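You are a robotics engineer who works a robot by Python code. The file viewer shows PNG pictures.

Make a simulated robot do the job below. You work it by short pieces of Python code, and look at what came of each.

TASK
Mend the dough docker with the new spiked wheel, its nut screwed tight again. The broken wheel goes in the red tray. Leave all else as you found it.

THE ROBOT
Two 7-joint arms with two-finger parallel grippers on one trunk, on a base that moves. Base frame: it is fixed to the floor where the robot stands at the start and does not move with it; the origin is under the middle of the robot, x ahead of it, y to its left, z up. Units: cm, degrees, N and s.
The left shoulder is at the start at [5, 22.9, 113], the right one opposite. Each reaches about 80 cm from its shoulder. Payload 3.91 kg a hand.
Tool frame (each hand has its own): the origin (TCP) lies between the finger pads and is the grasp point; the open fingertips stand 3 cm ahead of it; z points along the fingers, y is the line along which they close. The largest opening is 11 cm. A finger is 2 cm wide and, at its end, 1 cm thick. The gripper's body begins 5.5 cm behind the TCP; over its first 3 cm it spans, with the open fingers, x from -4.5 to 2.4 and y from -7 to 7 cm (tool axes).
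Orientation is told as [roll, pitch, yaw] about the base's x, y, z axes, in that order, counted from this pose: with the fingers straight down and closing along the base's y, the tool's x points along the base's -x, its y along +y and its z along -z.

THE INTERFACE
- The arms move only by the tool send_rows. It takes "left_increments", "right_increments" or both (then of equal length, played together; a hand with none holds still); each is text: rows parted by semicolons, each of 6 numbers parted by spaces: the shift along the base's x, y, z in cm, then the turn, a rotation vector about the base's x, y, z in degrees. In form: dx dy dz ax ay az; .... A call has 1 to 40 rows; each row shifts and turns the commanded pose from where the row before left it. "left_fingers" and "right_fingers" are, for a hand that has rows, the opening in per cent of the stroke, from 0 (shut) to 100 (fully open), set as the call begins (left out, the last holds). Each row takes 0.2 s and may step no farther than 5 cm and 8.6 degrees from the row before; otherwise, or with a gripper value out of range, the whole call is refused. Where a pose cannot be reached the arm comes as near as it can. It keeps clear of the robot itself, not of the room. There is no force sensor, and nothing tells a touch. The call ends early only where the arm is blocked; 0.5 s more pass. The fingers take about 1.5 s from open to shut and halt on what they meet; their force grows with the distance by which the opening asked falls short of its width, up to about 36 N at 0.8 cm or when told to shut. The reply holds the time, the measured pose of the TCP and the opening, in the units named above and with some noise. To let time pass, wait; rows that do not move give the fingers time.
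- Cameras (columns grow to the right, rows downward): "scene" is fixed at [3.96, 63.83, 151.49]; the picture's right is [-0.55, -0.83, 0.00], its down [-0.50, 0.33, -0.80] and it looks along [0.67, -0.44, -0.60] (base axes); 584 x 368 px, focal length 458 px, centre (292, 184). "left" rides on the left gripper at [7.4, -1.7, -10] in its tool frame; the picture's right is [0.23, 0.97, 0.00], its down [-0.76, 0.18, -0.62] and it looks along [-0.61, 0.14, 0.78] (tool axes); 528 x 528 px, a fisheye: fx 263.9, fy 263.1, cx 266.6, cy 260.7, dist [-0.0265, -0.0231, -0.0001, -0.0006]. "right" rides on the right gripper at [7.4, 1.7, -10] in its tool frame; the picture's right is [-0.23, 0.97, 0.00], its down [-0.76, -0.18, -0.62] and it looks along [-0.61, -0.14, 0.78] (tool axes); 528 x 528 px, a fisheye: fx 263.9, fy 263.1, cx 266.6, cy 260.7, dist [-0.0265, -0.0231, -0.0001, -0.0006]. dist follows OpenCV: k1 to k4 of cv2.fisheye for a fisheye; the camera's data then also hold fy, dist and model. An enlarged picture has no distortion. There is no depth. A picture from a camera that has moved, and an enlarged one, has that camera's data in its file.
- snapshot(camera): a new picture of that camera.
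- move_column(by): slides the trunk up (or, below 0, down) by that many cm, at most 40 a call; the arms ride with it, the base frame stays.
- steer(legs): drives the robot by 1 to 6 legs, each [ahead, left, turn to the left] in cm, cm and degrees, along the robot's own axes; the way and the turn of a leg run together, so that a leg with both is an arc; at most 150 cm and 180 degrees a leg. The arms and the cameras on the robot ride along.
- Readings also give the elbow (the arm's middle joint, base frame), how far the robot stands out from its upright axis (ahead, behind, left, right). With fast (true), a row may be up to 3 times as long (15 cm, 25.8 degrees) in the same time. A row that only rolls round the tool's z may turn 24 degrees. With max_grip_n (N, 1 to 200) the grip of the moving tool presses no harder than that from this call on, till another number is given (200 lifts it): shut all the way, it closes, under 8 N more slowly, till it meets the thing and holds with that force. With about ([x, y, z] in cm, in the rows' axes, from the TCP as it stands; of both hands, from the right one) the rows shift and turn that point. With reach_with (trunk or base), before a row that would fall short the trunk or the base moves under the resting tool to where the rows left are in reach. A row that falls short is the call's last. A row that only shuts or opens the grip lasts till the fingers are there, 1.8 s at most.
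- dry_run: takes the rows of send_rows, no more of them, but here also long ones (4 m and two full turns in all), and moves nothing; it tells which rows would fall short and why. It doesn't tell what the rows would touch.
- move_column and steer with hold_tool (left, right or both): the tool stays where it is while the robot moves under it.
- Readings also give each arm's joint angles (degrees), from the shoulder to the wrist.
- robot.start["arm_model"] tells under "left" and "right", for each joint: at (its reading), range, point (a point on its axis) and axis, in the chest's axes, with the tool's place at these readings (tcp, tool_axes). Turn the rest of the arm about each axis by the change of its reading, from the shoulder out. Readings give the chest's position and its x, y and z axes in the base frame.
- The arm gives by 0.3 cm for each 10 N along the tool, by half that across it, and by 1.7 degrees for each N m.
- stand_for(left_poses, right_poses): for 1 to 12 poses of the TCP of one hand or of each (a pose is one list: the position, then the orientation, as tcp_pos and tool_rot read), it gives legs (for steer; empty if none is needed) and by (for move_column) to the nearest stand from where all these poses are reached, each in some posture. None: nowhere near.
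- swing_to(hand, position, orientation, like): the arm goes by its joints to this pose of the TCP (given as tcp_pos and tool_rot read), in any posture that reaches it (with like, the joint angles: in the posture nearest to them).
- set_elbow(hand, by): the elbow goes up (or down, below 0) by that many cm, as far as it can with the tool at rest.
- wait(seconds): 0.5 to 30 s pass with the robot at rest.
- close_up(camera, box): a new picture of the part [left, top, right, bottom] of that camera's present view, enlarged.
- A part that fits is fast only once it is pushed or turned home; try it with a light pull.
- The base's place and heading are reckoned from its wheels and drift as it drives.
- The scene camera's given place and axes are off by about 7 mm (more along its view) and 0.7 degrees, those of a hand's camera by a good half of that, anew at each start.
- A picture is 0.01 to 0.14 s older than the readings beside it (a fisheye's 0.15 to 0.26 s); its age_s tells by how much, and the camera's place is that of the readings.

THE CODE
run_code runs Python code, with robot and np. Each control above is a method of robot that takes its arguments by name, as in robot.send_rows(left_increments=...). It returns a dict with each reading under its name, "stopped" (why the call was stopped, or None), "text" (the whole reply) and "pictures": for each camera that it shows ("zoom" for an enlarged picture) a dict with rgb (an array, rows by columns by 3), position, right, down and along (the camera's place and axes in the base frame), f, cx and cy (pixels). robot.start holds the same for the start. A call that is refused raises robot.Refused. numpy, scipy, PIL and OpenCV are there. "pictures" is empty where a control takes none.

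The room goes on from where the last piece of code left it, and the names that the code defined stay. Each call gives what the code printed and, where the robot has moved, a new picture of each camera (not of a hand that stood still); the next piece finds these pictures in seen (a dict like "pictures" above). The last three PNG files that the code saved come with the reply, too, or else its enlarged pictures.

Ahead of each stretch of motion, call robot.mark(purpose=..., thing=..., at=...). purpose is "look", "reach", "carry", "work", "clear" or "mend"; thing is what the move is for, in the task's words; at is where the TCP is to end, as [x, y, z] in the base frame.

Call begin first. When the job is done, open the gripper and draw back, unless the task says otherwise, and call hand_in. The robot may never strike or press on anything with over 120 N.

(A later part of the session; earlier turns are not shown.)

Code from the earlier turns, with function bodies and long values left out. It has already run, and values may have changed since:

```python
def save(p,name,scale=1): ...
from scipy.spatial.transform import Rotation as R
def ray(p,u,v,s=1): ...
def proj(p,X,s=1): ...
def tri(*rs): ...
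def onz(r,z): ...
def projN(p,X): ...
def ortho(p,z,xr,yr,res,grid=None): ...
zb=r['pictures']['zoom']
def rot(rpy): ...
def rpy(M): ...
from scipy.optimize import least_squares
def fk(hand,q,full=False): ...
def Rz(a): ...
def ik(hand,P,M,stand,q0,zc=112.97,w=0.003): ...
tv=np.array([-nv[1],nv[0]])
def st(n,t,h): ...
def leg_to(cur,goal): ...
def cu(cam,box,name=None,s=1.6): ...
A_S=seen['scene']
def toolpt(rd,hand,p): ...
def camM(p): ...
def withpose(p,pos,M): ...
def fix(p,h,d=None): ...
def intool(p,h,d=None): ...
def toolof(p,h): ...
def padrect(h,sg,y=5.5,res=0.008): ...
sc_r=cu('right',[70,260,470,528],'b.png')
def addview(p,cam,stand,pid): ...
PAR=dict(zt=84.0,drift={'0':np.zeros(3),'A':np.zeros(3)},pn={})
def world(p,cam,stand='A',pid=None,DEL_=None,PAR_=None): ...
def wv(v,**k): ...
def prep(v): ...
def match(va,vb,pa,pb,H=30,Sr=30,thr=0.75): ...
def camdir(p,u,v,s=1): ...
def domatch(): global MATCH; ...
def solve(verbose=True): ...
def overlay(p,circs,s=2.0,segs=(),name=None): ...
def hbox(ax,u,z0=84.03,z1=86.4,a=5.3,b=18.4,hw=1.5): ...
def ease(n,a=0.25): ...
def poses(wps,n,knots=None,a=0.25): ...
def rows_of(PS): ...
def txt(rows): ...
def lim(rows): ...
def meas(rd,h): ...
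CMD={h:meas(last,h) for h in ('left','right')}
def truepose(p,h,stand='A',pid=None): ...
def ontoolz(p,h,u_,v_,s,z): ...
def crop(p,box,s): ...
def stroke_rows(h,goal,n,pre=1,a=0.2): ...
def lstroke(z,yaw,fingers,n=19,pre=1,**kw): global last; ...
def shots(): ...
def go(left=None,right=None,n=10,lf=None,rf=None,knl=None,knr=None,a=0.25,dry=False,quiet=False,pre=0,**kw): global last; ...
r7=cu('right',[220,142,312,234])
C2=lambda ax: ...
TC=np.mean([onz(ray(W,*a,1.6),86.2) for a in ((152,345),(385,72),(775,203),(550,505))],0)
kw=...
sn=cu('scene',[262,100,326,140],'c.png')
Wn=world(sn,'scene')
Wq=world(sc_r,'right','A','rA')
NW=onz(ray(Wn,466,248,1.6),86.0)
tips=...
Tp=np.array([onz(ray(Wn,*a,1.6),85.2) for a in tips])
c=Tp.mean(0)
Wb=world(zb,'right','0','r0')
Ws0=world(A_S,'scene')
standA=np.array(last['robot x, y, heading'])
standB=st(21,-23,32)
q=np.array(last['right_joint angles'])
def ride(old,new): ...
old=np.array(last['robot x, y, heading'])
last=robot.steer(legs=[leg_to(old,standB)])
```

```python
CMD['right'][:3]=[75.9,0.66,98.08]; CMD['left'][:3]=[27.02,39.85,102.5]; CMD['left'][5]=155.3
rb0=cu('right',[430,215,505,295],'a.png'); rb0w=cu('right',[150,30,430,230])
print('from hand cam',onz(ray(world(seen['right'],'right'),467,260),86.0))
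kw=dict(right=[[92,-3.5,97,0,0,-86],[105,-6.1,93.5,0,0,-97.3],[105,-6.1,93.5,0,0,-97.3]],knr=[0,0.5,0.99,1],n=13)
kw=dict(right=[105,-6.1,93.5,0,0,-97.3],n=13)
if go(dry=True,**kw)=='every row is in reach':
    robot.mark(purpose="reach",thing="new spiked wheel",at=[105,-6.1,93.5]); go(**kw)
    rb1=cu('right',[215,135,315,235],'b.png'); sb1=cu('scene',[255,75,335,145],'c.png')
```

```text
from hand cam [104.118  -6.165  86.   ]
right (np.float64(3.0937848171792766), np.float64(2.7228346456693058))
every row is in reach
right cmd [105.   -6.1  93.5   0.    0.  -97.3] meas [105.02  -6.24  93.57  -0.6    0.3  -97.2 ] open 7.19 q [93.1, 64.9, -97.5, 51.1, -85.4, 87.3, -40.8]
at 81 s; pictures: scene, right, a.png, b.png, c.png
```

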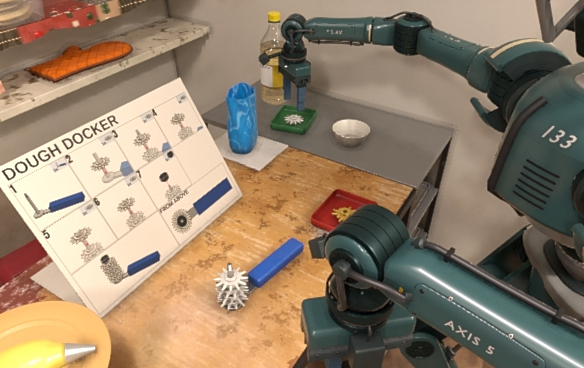

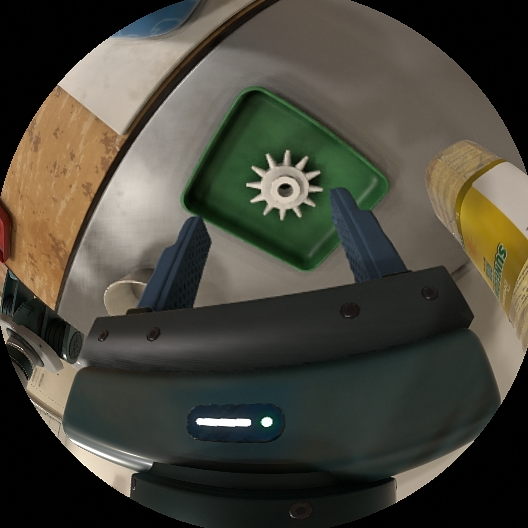

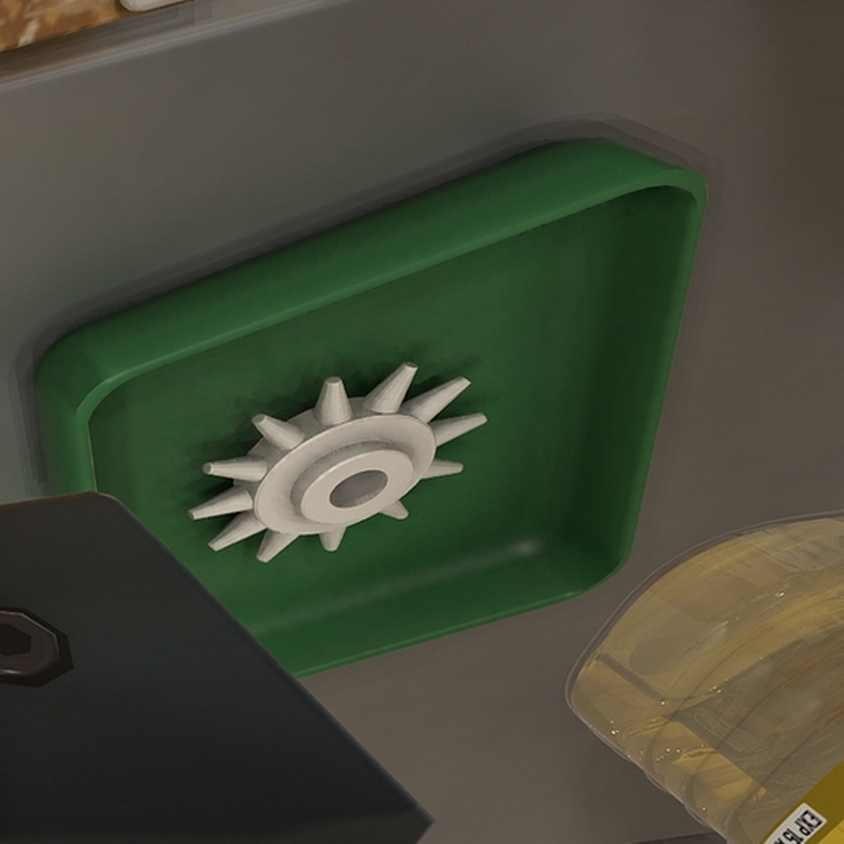

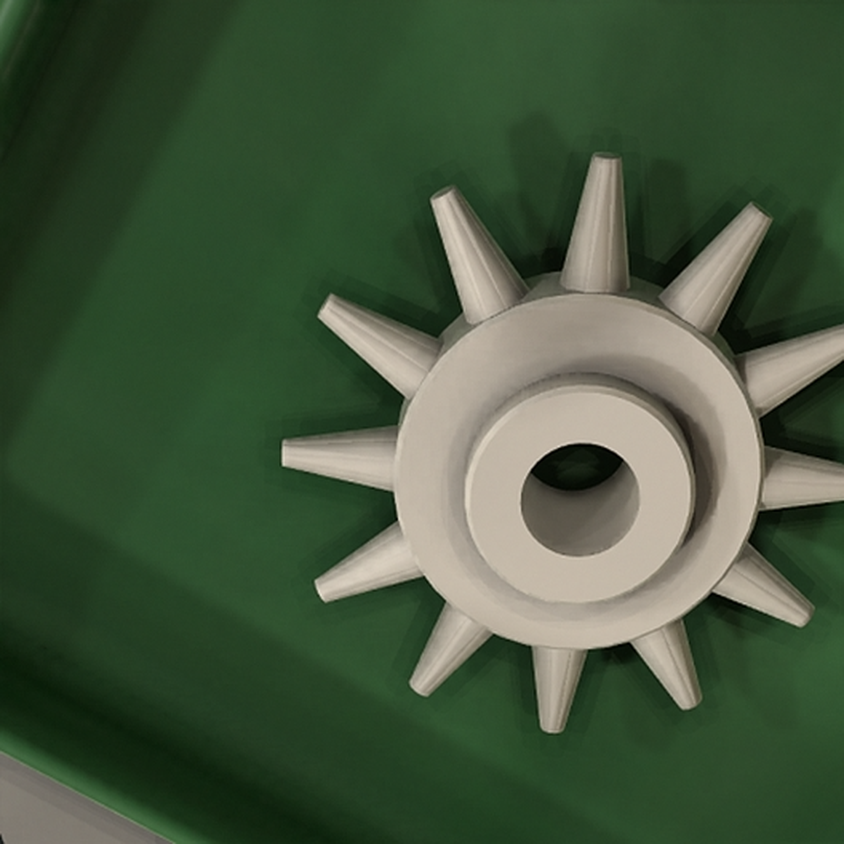

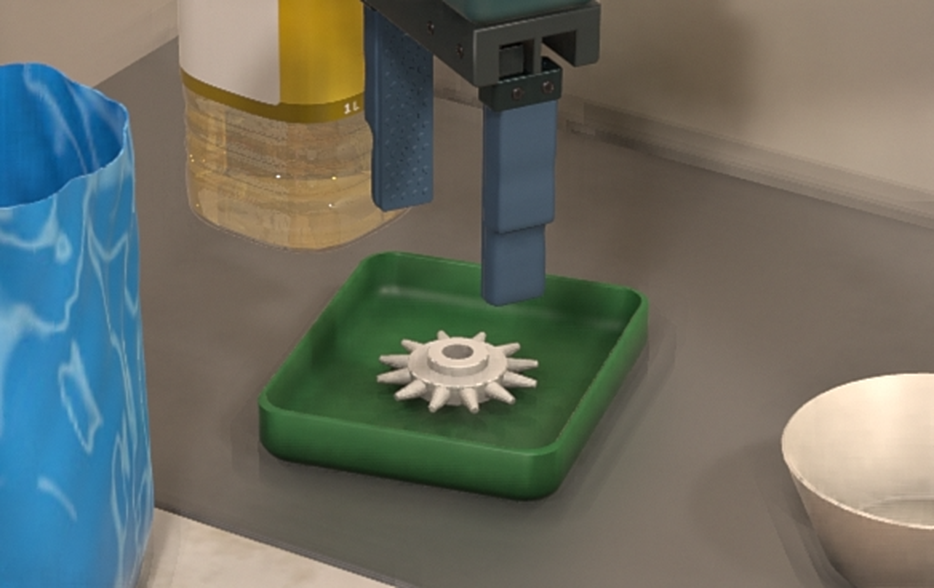

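```python
W0,W1=world(rb0,'right'),world(rb1,'right')
print(tri(ray(W0,358,488,1.6),ray(W1,580,499,1.6)), truepose(rb1,'right'))
def fitwheel(W,tips,x0,r=2.88,tilt=False):
    def f(x):
        M=R.from_rotvec(np.radians([x[4],x[5],0])).as_matrix() if tilt else np.eye(3)
        out=[]
        for s_,uv in tips:
            best=None
            for k in range(12):
                a=np.radians(x[3]+30*k); e=proj(W,x[:3]+M@[r*np.cos(a),r*np.sin(a),0],s_)-uv
                if best is None or e@e<best@best: best=e
            out.append(best)
        return np.concatenate(out)
    s=least_squares(f,x0); return s.x,np.sqrt(np.mean(s.fun**2))
t1=[(1.6,np.array(p)) for p in ((606,157),(443,193),(326,306),(283,453),(320,591),(419,689),(552,729),(692,704),(809,617),(762,210))]
print(fitwheel(W1,t1,[106.3,-5.9,84.2,7.7]))
# check of the spike radius on the yellow wheel at the axle
t7=[(1.7,np.array(p)) for p in ((365,132),(740,254),(819,432),(528,822),(353,817),(103,583))]
print(fitwheel(world(r7,'right','A','r7'),t7,[56.03,41,91.85,15.5]))
```

```text
(array([106.05 ,  -7.098,  85.628]), [0.06, 0.06]) [105.05   -6.264  93.638  -0.597   0.155 -97.244]
(array([106.078,  -6.996,  85.31 ,   7.105]), np.float64(0.8258133141143327))
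(array([56.046, 41.032, 92.006, 15.131]), np.float64(1.370151318283846))
at 81 s; pictures: none, as the robot has not moved
```

```python
def go(left=None,right=None,n=10,lf=None,rf=None,knl=None,knr=None,a=0.25,dry=False,quiet=False,pre=0,post=0,**kw):
    global last
    args=dict(kw); new={}
    for h,wp,fi,kn in (('left',left,lf,knl),('right',right,rf,knr)):
        if wp is None: continue
        wp=np.atleast_2d(np.array(wp,float)); PS=poses(np.vstack([CMD[h],wp]),n,kn,a); rw=np.vstack([np.zeros((pre,6)),rows_of(PS),np.zeros((post,6))])
        args[h+'_increments']=txt(rw); new[h]=PS[-1]
        if fi is not None and not dry: args[h+'_fingers']=fi
        if dry: print(h,lim(rw))
    if dry:
        t=robot.dry_run(**{k:v for k,v in args.items() if k.endswith('increments')})['text']; print(t); return t
    last=robot.send_rows(**args); CMD.update(new)
    if last['stopped']: print('STOPPED',last['stopped'],last['text'])
    if not quiet:
        for h in new: print(h,'cmd',CMD[h],'meas',meas(last,h),'open',last[h+'_opening'],'q',last[h+'_joint angles'])
    return last
robot.mark(purpose="reach",thing="new spiked wheel",at=[106.05,-7.05,87.6])
go(right=[[106.04,-6.93,90,0.4,-0.2,-97.9],[106.04,-6.93,87.55,0.4,-0.2,-97.9]],n=8,post=1,a=0.35)
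rb2=cu('right',[180,130,350,300]); T=intool(rb2,'right')
overlay(T,[((0,0,87.6-85.9),1.1),((0,0,87.6-85.1),2.9)],1.7,name='a.png'); cu('scene',[255,85,335,145],'b.png'); print(truepose(rb2,'right'))
```

```text
right cmd [106.04  -6.93  87.55   0.4   -0.2  -97.9 ] meas [106.17  -6.84  87.53   0.1    0.1  -97.7 ] open 7.19 q [84.8, 62.1, -97.4, 44.4, -83.0, 79.8, -44.5]
[106.068  -7.028  87.512  -0.073  -0.078 -97.628]
at 83 s; pictures: scene, right, a.png, b.png
```

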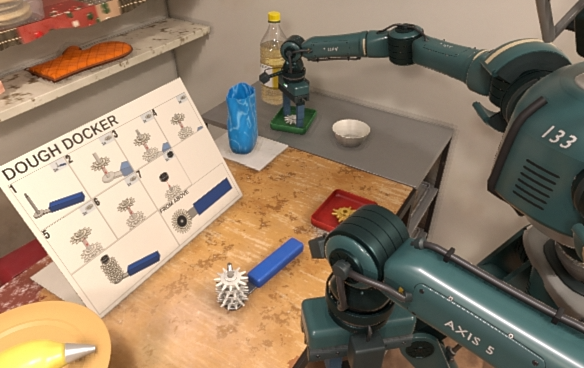

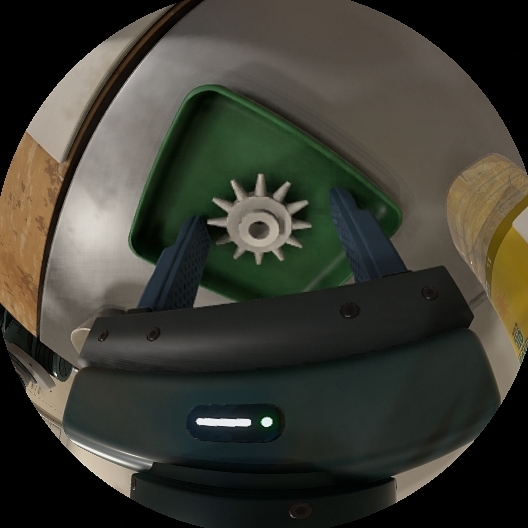

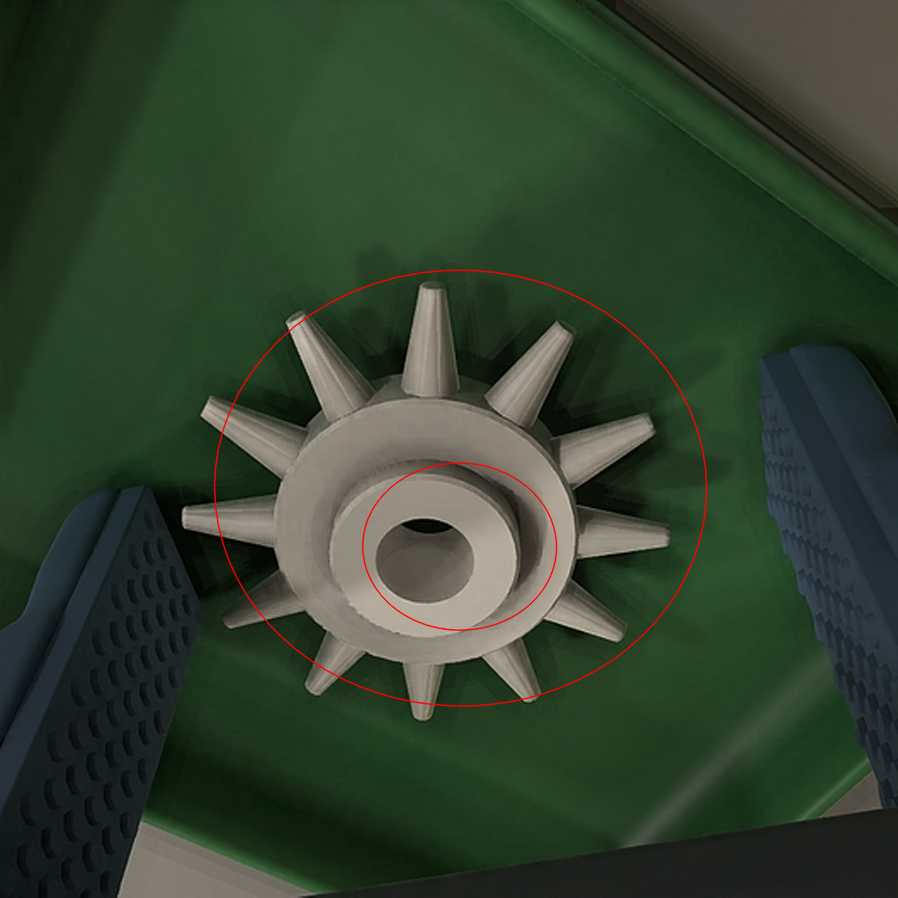

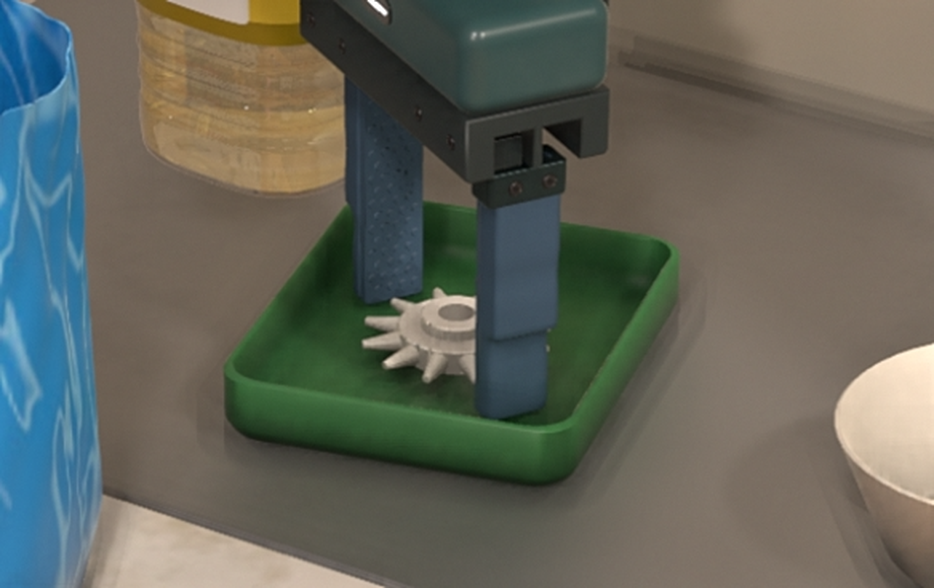

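```python
t2=[(1.7,np.array(p)) for p in ((432,286),(565,327),(650,424),(667,536),(621,633),(532,697),(422,716),(313,690),(226,622),(184,518),(206,406),(295,318))]
x,e=fitwheel(intool(rb2,'right'),t2,[0,-0.4,2.5,15],r=2.905); print(x,e)
print(fitwheel(intool(rb2,'right'),t2,[0,-0.4,2.5,15,0,0],r=2.905,tilt=True))
d=rot(CMD['right'][3:])@[x[0],x[1],0]; print(d)
```

```text
[-0.099 -0.436  2.532 14.972] 0.8322287985359165
(array([-0.116, -0.441,  2.567, 14.991,  0.27 , -0.628]), np.float64(0.6084376365625116))
[-0.445 -0.038 -0.003]
at 83 s; pictures: none, as the robot has not moved
```

```python
g2=CMD['right'].copy(); g2[:2]+=d[:2]+[0,-0.02]
robot.mark(purpose="reach",thing="new spiked wheel",at=[float(v) for v in g2[:3]])
go(right=g2,n=2,rf=59)
last=robot.send_rows(right_increments="0 0 0 0 0 0; 0 0 0 0 0 0",right_fingers=0,max_grip_n=20); print(meas(last,'right'),last['right_opening'])
rb3=cu('right',[180,130,350,300]); T=intool(rb3,'right')
overlay(T,[((0,0,1.75),1.1),((0,0,2.55),2.9)],1.7,name='a.png'); cu('scene',[255,85,335,145],'b.png'); print(truepose(rb3,'right'))
```

```text
right cmd [105.595  -6.988  87.55    0.4    -0.2   -97.9  ] meas [105.64  -6.88  87.59   0.1    0.1  -97.7 ] open 6.44 q [85.0, 63.4, -97.5, 47.4, -83.5, 79.6, -42.9]
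[105.67  -6.89  87.6    0.1    0.1  -97.8 ] 5.61
[105.633  -7.041  87.635  -0.022   0.047 -97.766]
at 85 s; pictures: scene, right, a.png, b.png
```

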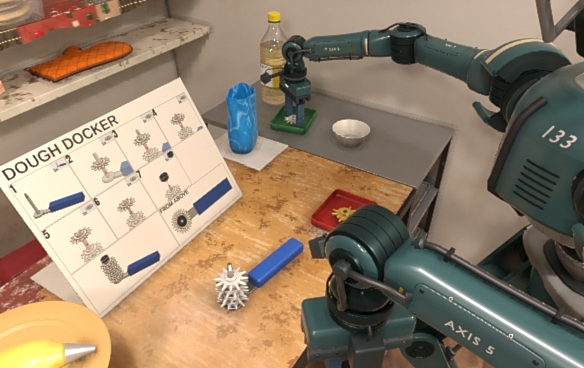

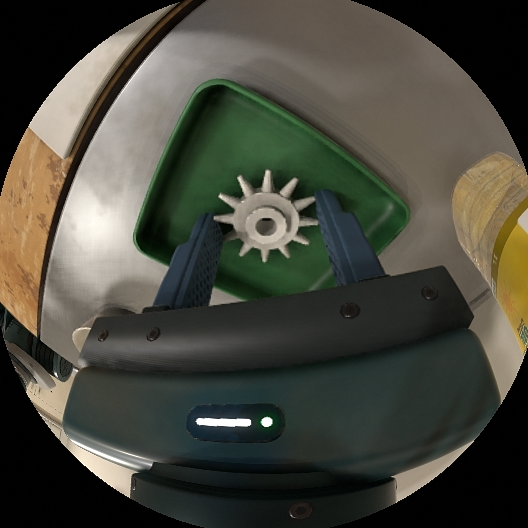

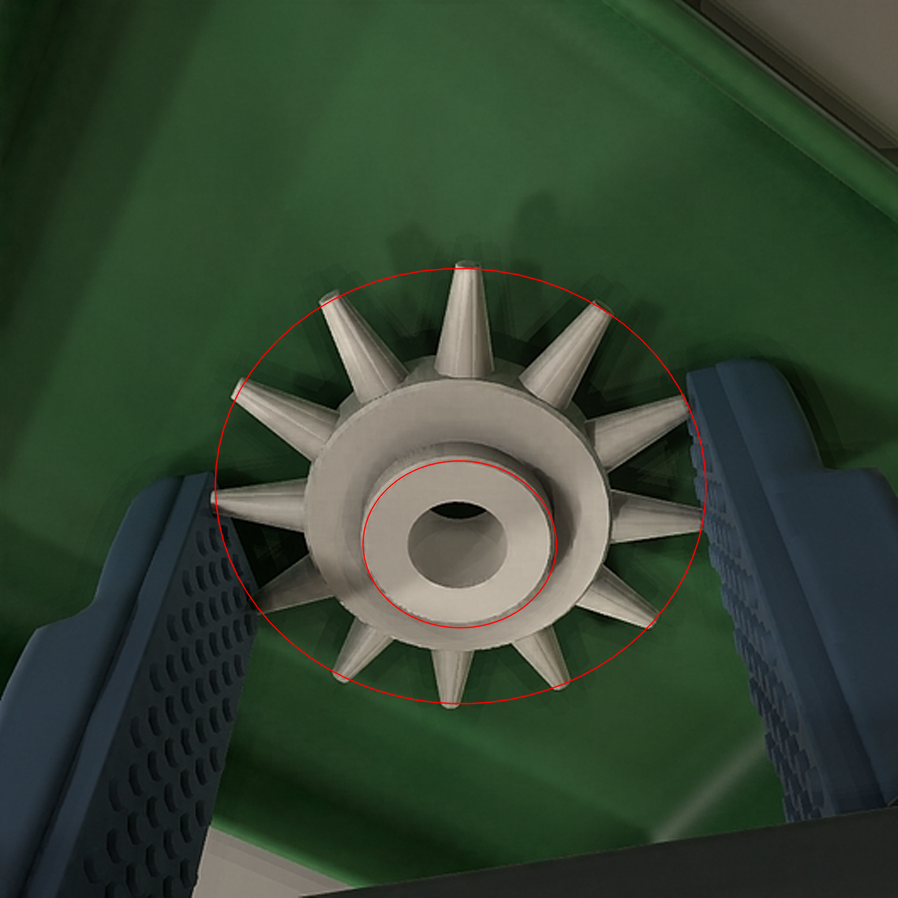

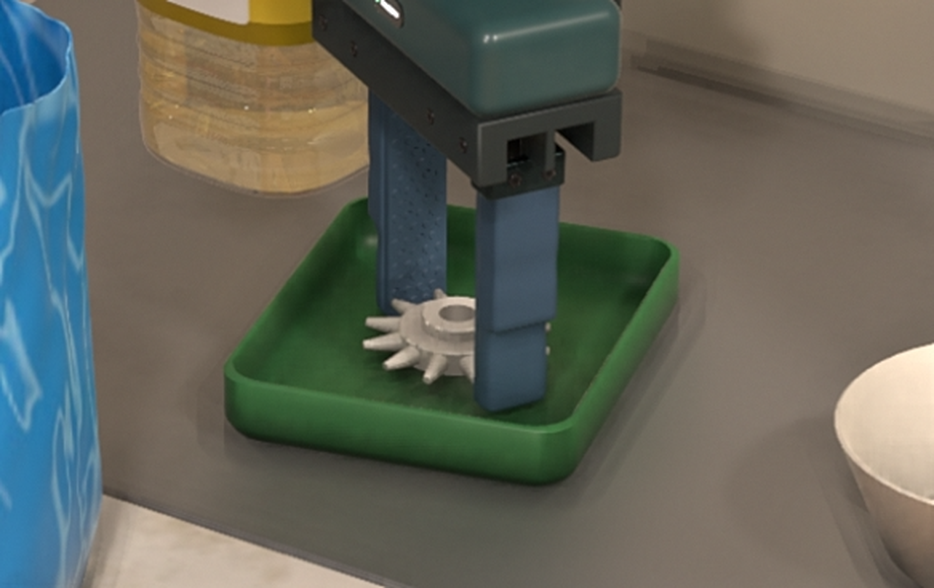

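```python
curB=np.array(last['robot x, y, heading'])
PA=np.array([57.7,38,101.5]); PB=np.r_[Rz(curB[2]-standA[2])[:2,:2]@(PA[:2]-standA[:2])+curB[:2],PA[2]]; yB=-59.5+curB[2]-standA[2]; print(PB,yB)
c0=CMD['right']
kw=dict(right=[[c0[0]-0.3,c0[1],92.5,0.3,-0.1,-97],[86,-3,99,0,0,-80],[*PB,0,0,yB]],knr=[0,0.14,0.44,1],n=24,a=0.2)
if go(dry=True,**kw)=='every row is in reach':
    robot.mark(purpose="carry",thing="new spiked wheel",at=[float(v) for v in PA]); go(**kw)
```

```text
[ 56.737  26.3   101.5  ] -42.2
right (np.float64(4.567011344505663), np.float64(3.696525759975288))
every row is in reach
right cmd [ 56.737  26.3   101.5     0.      0.    -42.2  ] meas [ 56.68  26.33 101.53  -0.4    0.7  -41.8 ] open 5.61 q [100.6, 13.1, -91.8, 80.2, -79.5, 91.9, -15.0]
at 90 s; pictures: scene, right
```

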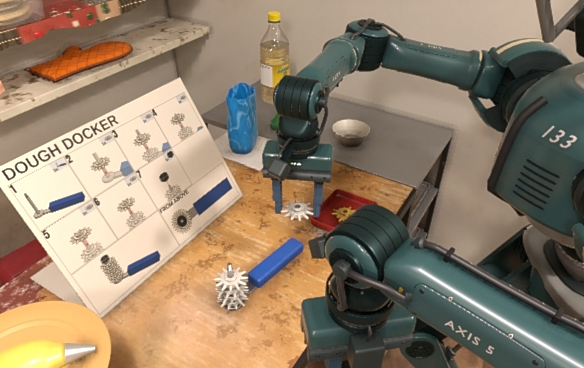

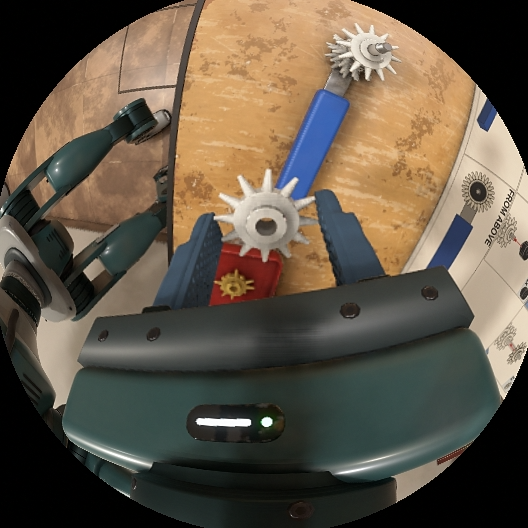

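```python
old=np.array(last['robot x, y, heading'])
robot.mark(purpose="carry",thing="new spiked wheel",at=[float(v) for v in PA])
last=robot.steer(legs=[leg_to(old,standA)]); ride(old,np.array(last['robot x, y, heading']))
print(last['text'],CMD)
```

```text
t: 92.9
left_tcp_pos: [32.04, 60.42, 102.59]
left_tool_rot: [0.1, 0.3, 139.0]
left_opening: 2.77
left_joint angles: [114.3, 63.6, -105.1, 106.3, 102.3, -93.5, 141.3]
left_elbow: [2.0, 59.95, 119.41]
right_tcp_pos: [56.88, 39.02, 101.69]
right_tool_rot: [-0.2, 0.6, -58.6]
right_opening: 5.61
right_joint angles: [100.7, 13.2, -91.8, 80.3, -79.5, 91.9, -14.9]
right_elbow: [63.82, 9.66, 118.99]
trunk travel left (down, up): [-35.4, 14.9]
robot x, y, heading: [18.86, 9.16, 39.7]
stands out: [54.4, 29.5, 56.4, 34.0]
chest position: [18.78, 8.92, 113.25]
chest axes: [[0.7725, 0.6351, 0.0003], [-0.6351, 0.7725, 0.0006], [0.0002, -0.0007, 1.0]] {'left': array([ 31.834,  60.527, 102.5  ,   0.   ,   0.   , 139.2  ]), 'right': array([ 56.628,  39.268, 101.5  ,   0.   ,   0.   , -58.3  ])}
at 93 s; pictures: scene, right, left
```

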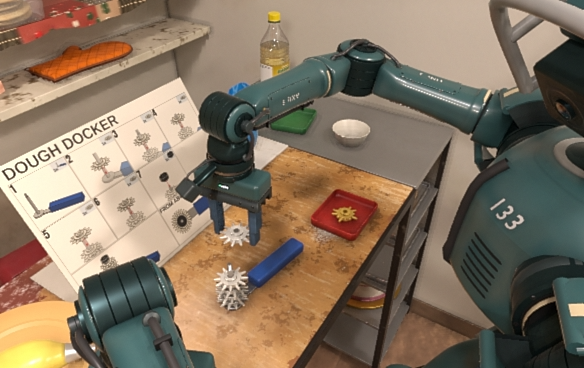

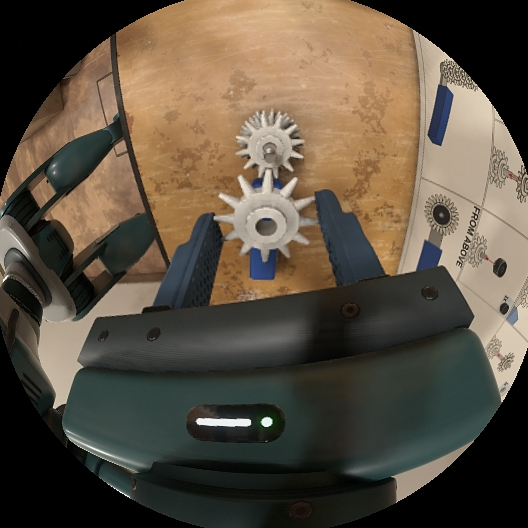

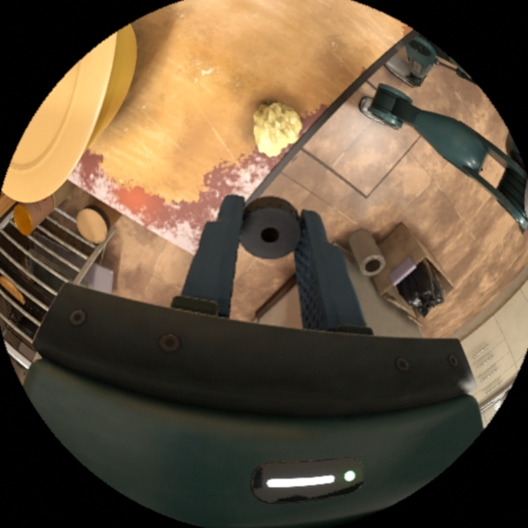

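```python
last=robot.wait(seconds=0.5); print(meas(last,'right'),last['robot x, y, heading'])
rc1=cu('right',[225,100,315,190],'a.png',1.7); rc1h=cu('right',[180,130,350,300],'b.png',1.7); rc1w=cu('right',[130,20,400,220])
sc1=cu('scene',[185,215,280,315],'c.png',2)
PAR['drift']['C']=np.zeros(3); addview(rc1w,'right','C','rc1'); domatch(); solve(False); domatch(); solve()
```

```text
[ 56.89  39.2  101.63  -0.2    0.6  -58.6 ] [18.85, 9.19, 39.7]
[(0, 2, 20), (0, 3, 9), (0, 4, 12), (0, 5, 12), (0, 6, 31), (0, 7, 6), (0, 8, 59), (0, 9, 21), (0, 10, 30), (0, 11, 48), (0, 12, 27), (0, 13, 32), (0, 14, 24), (0, 15, 25), (1, 2, 26), (1, 4, 7), (1, 5, 20), (1, 6, 26), (1, 7, 27), (1, 8, 19), (1, 9, 22), (1, 10, 31), (1, 11, 66), (1, 12, 35), (1, 13, 35), (1, 14, 42), (1, 15, 47), (2, 4, 22), (2, 5, 57), (2, 6, 20), (2, 7, 34), (2, 8, 13), (2, 9, 28), (2, 10, 37), (2, 11, 64), (2, 12, 37), (2, 13, 41), (2, 14, 42), (2, 15, 50), (3, 8, 10), (4, 6, 9), (4, 7, 7), (4, 8, 7), (4, 9, 21), (4, 10, 16), (4, 11, 21), (4, 12, 6), (4, 13, 14), (4, 14, 11), (4, 15, 14), (5, 6, 8), (5, 7, 24), (5, 8, 7), (5, 9, 27), (5, 10, 22), (5, 11, 45), (5, 12, 21), (5, 13, 27), (5, 14, 34), (5, 15, 35), (6, 9, 12), (6, 10, 27), (6, 11, 31), (6, 12, 20), (6, 13, 22), (6, 14, 16), (6, 15, 16), (7, 9, 17), (7, 10, 19), (7, 11, 38), (7, 12, 27), (7, 13, 18), (7, 14, 37), (7, 15, 42), (8, 9, 14), (8, 10, 12), (8, 11, 25), (8, 12, 13), (8, 13, 14), (8, 14, 4), (9, 10, 25), (9, 11, 43), (9, 12, 17), (9, 13, 16), (9, 14, 14), (9, 15, 18), (10, 11, 52), (10, 12, 34), (10, 13, 34), (10, 14, 34), (10, 15, 40), (11, 12, 57), (11, 13, 58), (11, 14, 64), (11, 15, 72), (12, 13, 47), (12, 14, 39), (12, 15, 38), (13, 14, 36), (13, 15, 44), (14, 15, 60)]
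[(0, 2, 20), (0, 3, 9), (0, 4, 12), (0, 5, 12), (0, 6, 31), (0, 7, 6), (0, 8, 58), (0, 9, 21), (0, 10, 30), (0, 11, 48), (0, 12, 27), (0, 13, 32), (0, 14, 24), (0, 15, 25), (1, 2, 26), (1, 4, 8), (1, 5, 20), (1, 6, 26), (1, 7, 27), (1, 8, 19), (1, 9, 22), (1, 10, 31), (1, 11, 66), (1, 12, 35), (1, 13, 35), (1, 14, 42), (1, 15, 47), (2, 4, 22), (2, 5, 57), (2, 6, 20), (2, 7, 34), (2, 8, 13), (2, 9, 28), (2, 10, 37), (2, 11, 64), (2, 12, 37), (2, 13, 41), (2, 14, 42), (2, 15, 50), (3, 8, 10), (4, 6, 9), (4, 7, 7), (4, 8, 7), (4, 9, 21), (4, 10, 16), (4, 11, 21), (4, 12, 6), (4, 13, 14), (4, 14, 11), (4, 15, 14), (5, 6, 8), (5, 7, 24), (5, 8, 7), (5, 9, 27), (5, 10, 22), (5, 11, 45), (5, 12, 21), (5, 13, 27), (5, 14, 34), (5, 15, 36), (6, 9, 12), (6, 10, 27), (6, 11, 31), (6, 12, 20), (6, 13, 22), (6, 14, 16), (6, 15, 16), (7, 9, 17), (7, 10, 19), (7, 11, 38), (7, 12, 27), (7, 13, 18), (7, 14, 37), (7, 15, 42), (8, 9, 14), (8, 10, 12), (8, 11, 25), (8, 12, 13), (8, 13, 14), (8, 14, 4), (9, 10, 25), (9, 11, 43), (9, 12, 17), (9, 13, 16), (9, 14, 14), (9, 15, 18), (10, 11, 52), (10, 12, 34), (10, 13, 34), (10, 14, 34), (10, 15, 40), (11, 12, 56), (11, 13, 58), (11, 14, 64), (11, 15, 72), (12, 13, 47), (12, 14, 39), (12, 15, 38), (13, 14, 36), (13, 15, 44), (14, 15, 61)]
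rms 0.5144123193611281 zt 84.08750940729551 0.03799088307556154
left [-0.192 -0.076  1.463 -0.398 -0.017  0.036] [0.014 0.012 0.016 0.041 0.047 0.042]
right [ 0.08   0.352  0.208 -0.023 -0.25  -0.492] [0.014 0.013 0.018 0.041 0.043 0.045]
scene [-0.266 -0.306  2.089  0.111  0.834  0.189] [0.059 0.044 0.071 0.023 0.043 0.032]
{'A': array([0., 0., 0.]), '0': array([ 0.651, -0.157, -0.981]), 'C': array([-0.21 , -0.23 , -0.455])}
{'l0': array([-0.005, -0.011,  0.088,  0.035,  0.101, -0.013]), 'l1': array([ 0.051,  0.06 , -0.018, -0.121, -0.045,  0.242]), 'l2': array([-0.011,  0.07 ,  0.005, -0.053, -0.138, -0.016]), 'l6': array([-0.068, -0.132, -0.172,  0.006,  0.015, -0.135]), 'lA': array([ 0.057, -0.036,  0.07 , -0.006, -0.134, -0.111]), 'r0': array([ 0.01 ,  0.01 , -0.13 ,  0.076, -0.002, -0.016]), 'r1': array([ 0.014,  0.023, -0.017,  0.042, -0.01 ,  0.21 ]), 'r7': array([ 0.021,  0.04 ,  0.052,  0.055,  0.028, -0.037]), 'rA': array([-0.072, -0.021, -0.021,  0.019, -0.024, -0.112]), 'rc1': array([-0.002, -0.002,  0.142,  0.013, -0.085, -0.006])}
at 93 s; pictures: scene, a.png, b.png, c.png
```

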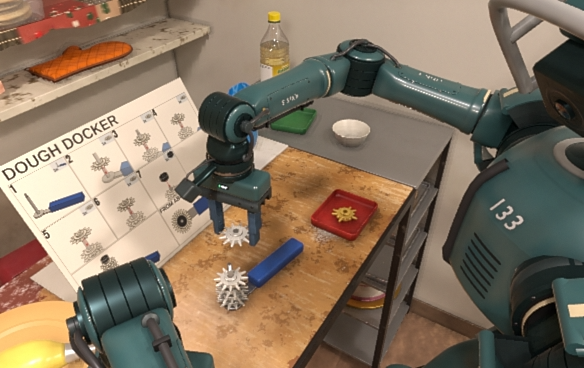

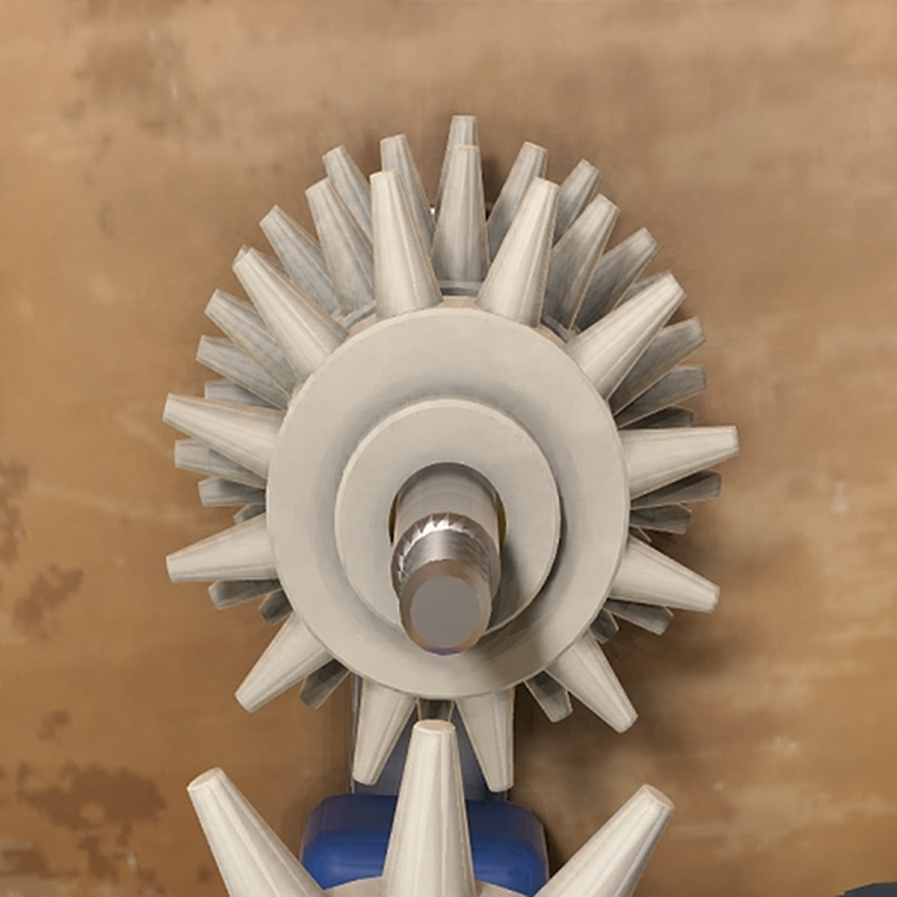

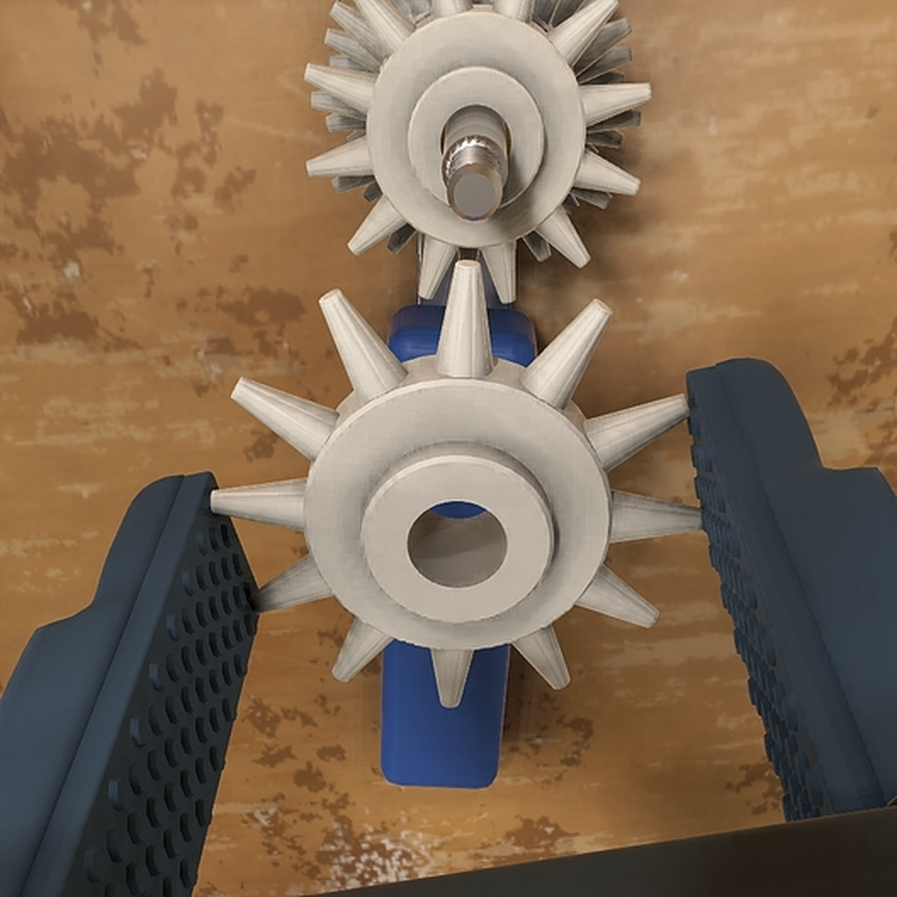

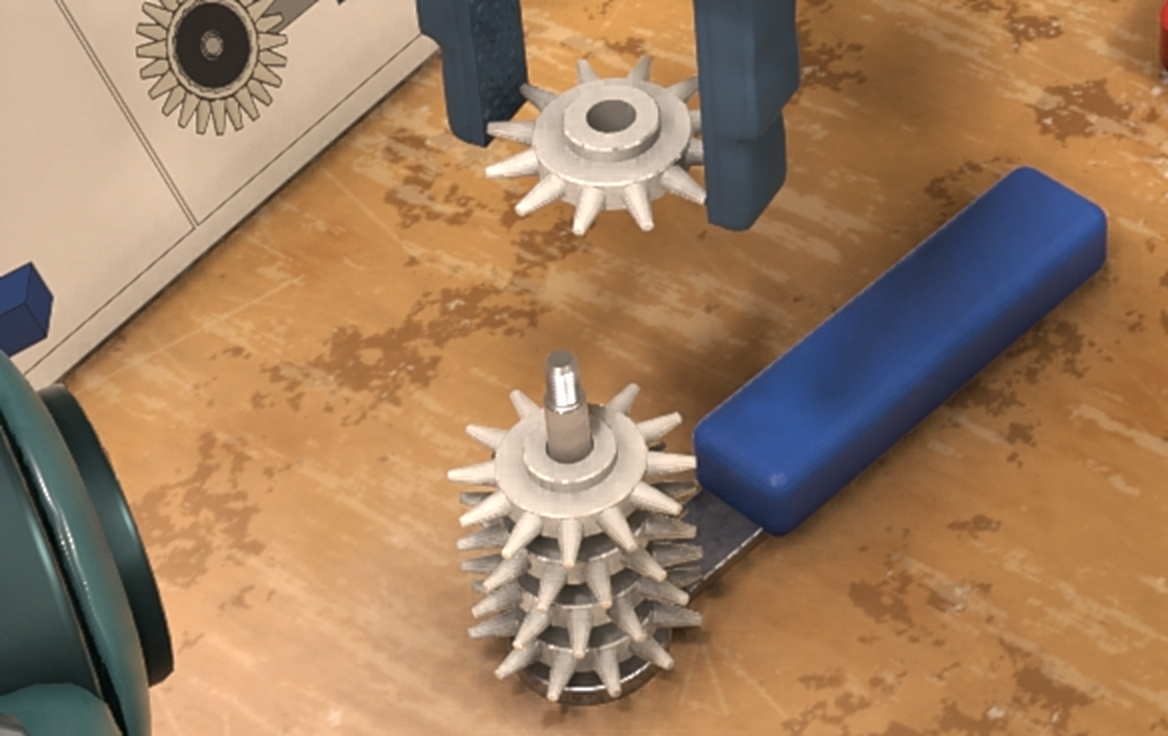

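```python
Wr,Wh,Ws=world(rc1,'right','C','rc1'),world(rc1h,'right','C','rc1'),world(sc1,'scene')
tip=tri(ray(Wr,445,612,1.7),ray(Ws,560,358,2)); hole=tri(ray(Wh,457,544,1.7),ray(Ws,611,115,2)); hub4=tri(ray(Wr,448,520,1.7),ray(Ws,570,449,2))
print(tip,hole,hub4)
tp=truepose(rc1,'right','C','rc1'); print('tool (A frame)',tp); print('hole in tool',rot(tp[3:]).T@(hole[0]-tp[:3]))
t3=[(1.7,np.array(p)) for p in ((468,264),(604,305),(687,405),(655,617),(560,685),(451,704),(340,677),(212,501),(237,387),(329,295))]
print(fitwheel(intool(rc1h,'right'),t3,[0,0,2.5,15,0,0],r=2.905,tilt=True),fitwheel(intool(rc1h,'right'),t3,[0,0,2.5,15],r=2.905))
t4=[(1.7,np.array(p)) for p in ((382,175),(546,182),(677,283),(737,441),(716,599),(629,724),(500,788),(366,781),(243,702),(168,569),(167,406),(241,257))]
print(fitwheel(Wr,t4,[56,41,90.25,0],r=2.905))
print('tip by hand cam alone',onz(ray(Wr,445,612,1.7),93.93),onz(ray(Wr,448,520,1.7),91.05))
```

```text
(array([56.071, 40.931, 93.868]), [0.0, 0.0]) (array([56.578, 38.868, 99.92 ]), [0.01, 0.01]) (array([56.078, 40.941, 90.817]), [0.01, 0.01])
tool (A frame) [ 56.637  38.792 101.642  -0.228   0.446 -58.899]
hole in tool [ 0.083 -0.005  1.722]
(array([ 0.052, -0.008,  2.513, 15.03 ,  0.273, -0.573]), np.float64(1.0646316145685557)) (array([ 0.069, -0.004,  2.479, 15.014]), np.float64(1.1905730351062627))
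(array([56.081, 40.926, 90.15 ,  0.366]), np.float64(1.2561220809625506))
tip by hand cam alone [56.066 40.944 93.93 ] [56.064 41.006 91.05 ]
at 93 s; pictures: none, as the robot has not moved
```

```python
CMD['right']=np.r_[56.88,39.11,101.62,-0.2,0.52,-58.5]
dl=Rz(0.455)@(tip[0]-hole[0]); dl[2]=97.7-101.64
g3=np.r_[CMD['right'][:3]+dl,0,0,-59.2]; print(g3)
robot.mark(purpose="carry",thing="new spiked wheel onto the axle",at=[float(v) for v in g3[:3]])
go(right=[np.r_[g3[:2],99.3,g3[3:]],g3],knr=[0,0.6,1],n=7,post=2,a=0.35)
rc2=cu('right',[180,110,350,280],'a.png',1.7); sc2=cu('scene',[190,235,275,315],'b.png',2)
```

```text
[ 56.357  41.169  97.68    0.      0.    -59.2  ]
right cmd [ 56.357  41.169  97.68    0.      0.    -59.2  ] meas [ 56.38  41.14  97.63  -0.1    0.1  -59.  ] open 5.61 q [97.1, 9.1, -94.1, 76.0, -82.4, 88.7, -14.9]
at 95 s; pictures: scene, right, a.png, b.png
```

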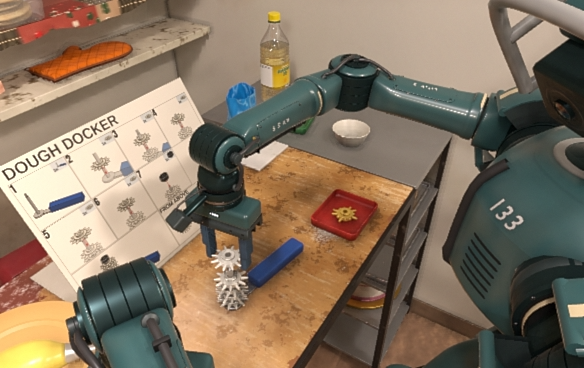

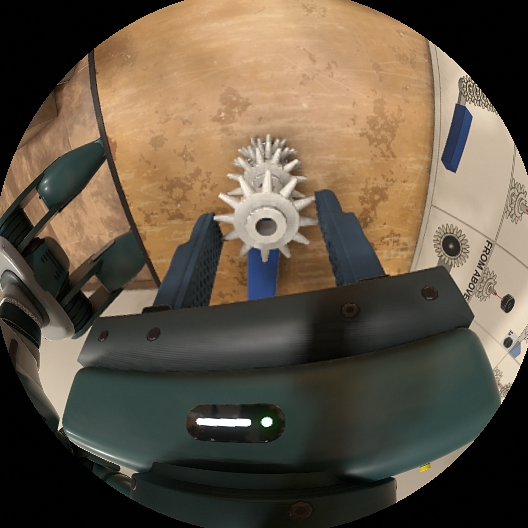

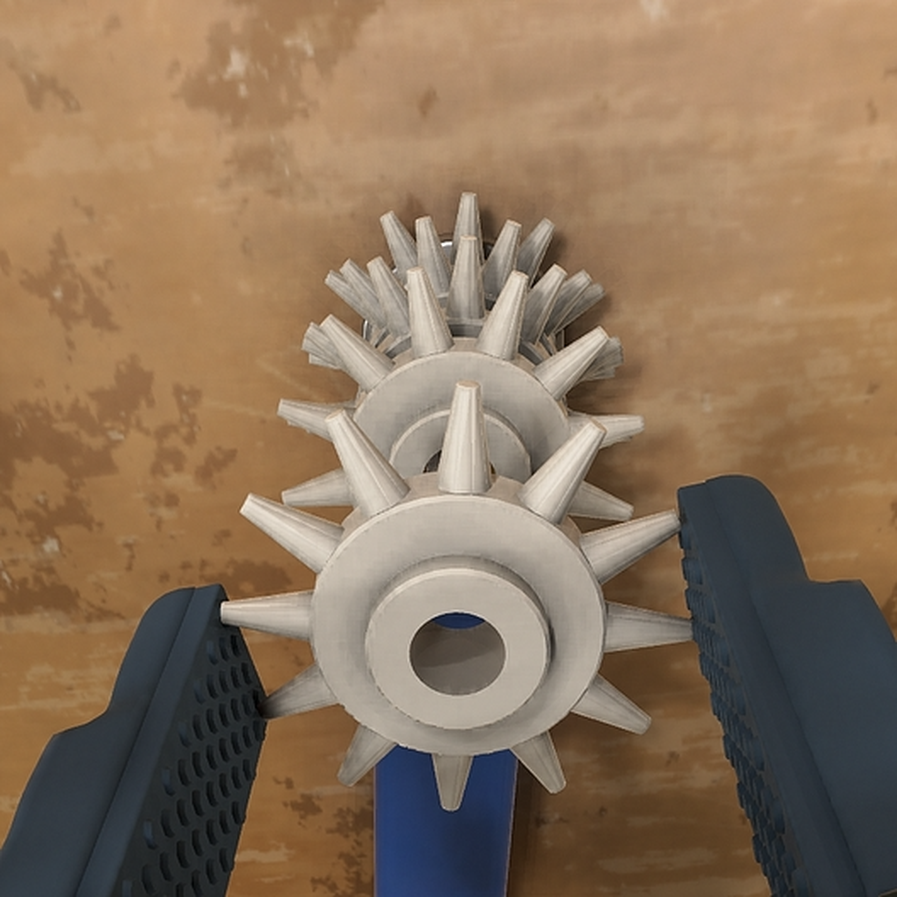

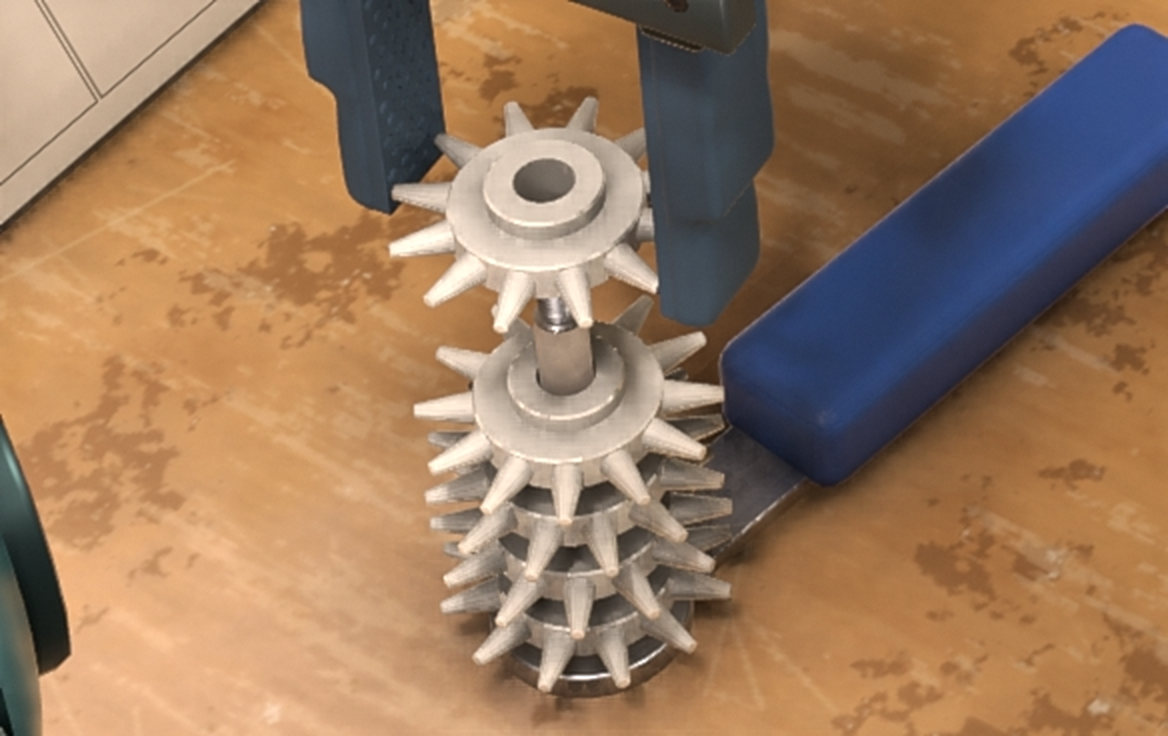

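```python
t5=[(1.7,np.array(p)) for p in ((414,270),(520,273),(603,331),(641,423),(631,513),(283,497),(279,408),(326,320))]
T=intool(rc2,'right')
x5,e=fitwheel(T,t5,[0,0,7.5,0],r=2.905); print('wheel 4 in tool',x5,e)
# with its height known
o=[]
for zz in (7.45,7.55):
    P=np.array([ (lambda r_: r_[0]+r_[1]*(zz-r_[0][2])/r_[1][2])(ray(T,*p,1.7)) for _,p in t5])
    s=least_squares(lambda c: np.linalg.norm(P[:,:2]-c[:2],axis=1)-c[2],[0,0,2.9]); print(zz,s.x)
Ws=world(sc2,'scene'); print('hole by scene',[onz(ray(Ws,544,180,2),z) for z in (95.88,95.95,96.02)],'tip',tip[0])
print(truepose(rc2,'right','C'))
```

```text
wheel 4 in tool [ 0.045 -0.044  7.642  0.221] 1.0740719369691638
7.45 [ 0.112 -0.024  2.877]
7.55 [ 0.073 -0.033  2.894]
hole by scene [array([56.2  , 40.895, 95.88 ]), array([56.135, 40.923, 95.95 ]), array([56.07 , 40.951, 96.02 ])] tip [56.071 40.931 93.868]
[ 56.148  40.838  97.73   -0.157   0.038 -59.495]
at 95 s; pictures: none, as the robot has not moved
```

```python
g4=CMD['right'].copy(); g4[:3]+=rot(g4[3:])@[0,-0.02,0]; g4[2]=94.3
robot.mark(purpose="carry",thing="new spiked wheel onto the axle",at=[float(v) for v in g4[:3]])
go(right=g4,n=10,post=1,a=0.2)
rc3=cu('right',[180,130,350,300],'a.png',1.7); sc3=cu('scene',[190,250,285,315]); overlay(world(sc3,'scene'),[((56.07,40.93,92.65),1.1),((56.07,40.93,93.92),.3)],2,name='b.png'); print(truepose(rc3,'right','C'))
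```

```text
right cmd [ 56.34   41.159  94.3     0.      0.    -59.2  ] meas [ 56.38  40.94  94.3   -0.2    0.1  -59.  ] open 5.61 q [94.0, 9.3, -96.0, 76.6, -84.8, 85.6, -14.6]
[ 56.071  40.74   94.213  -0.068   0.073 -59.541]
at 98 s; pictures: scene, right, a.png, b.png
```

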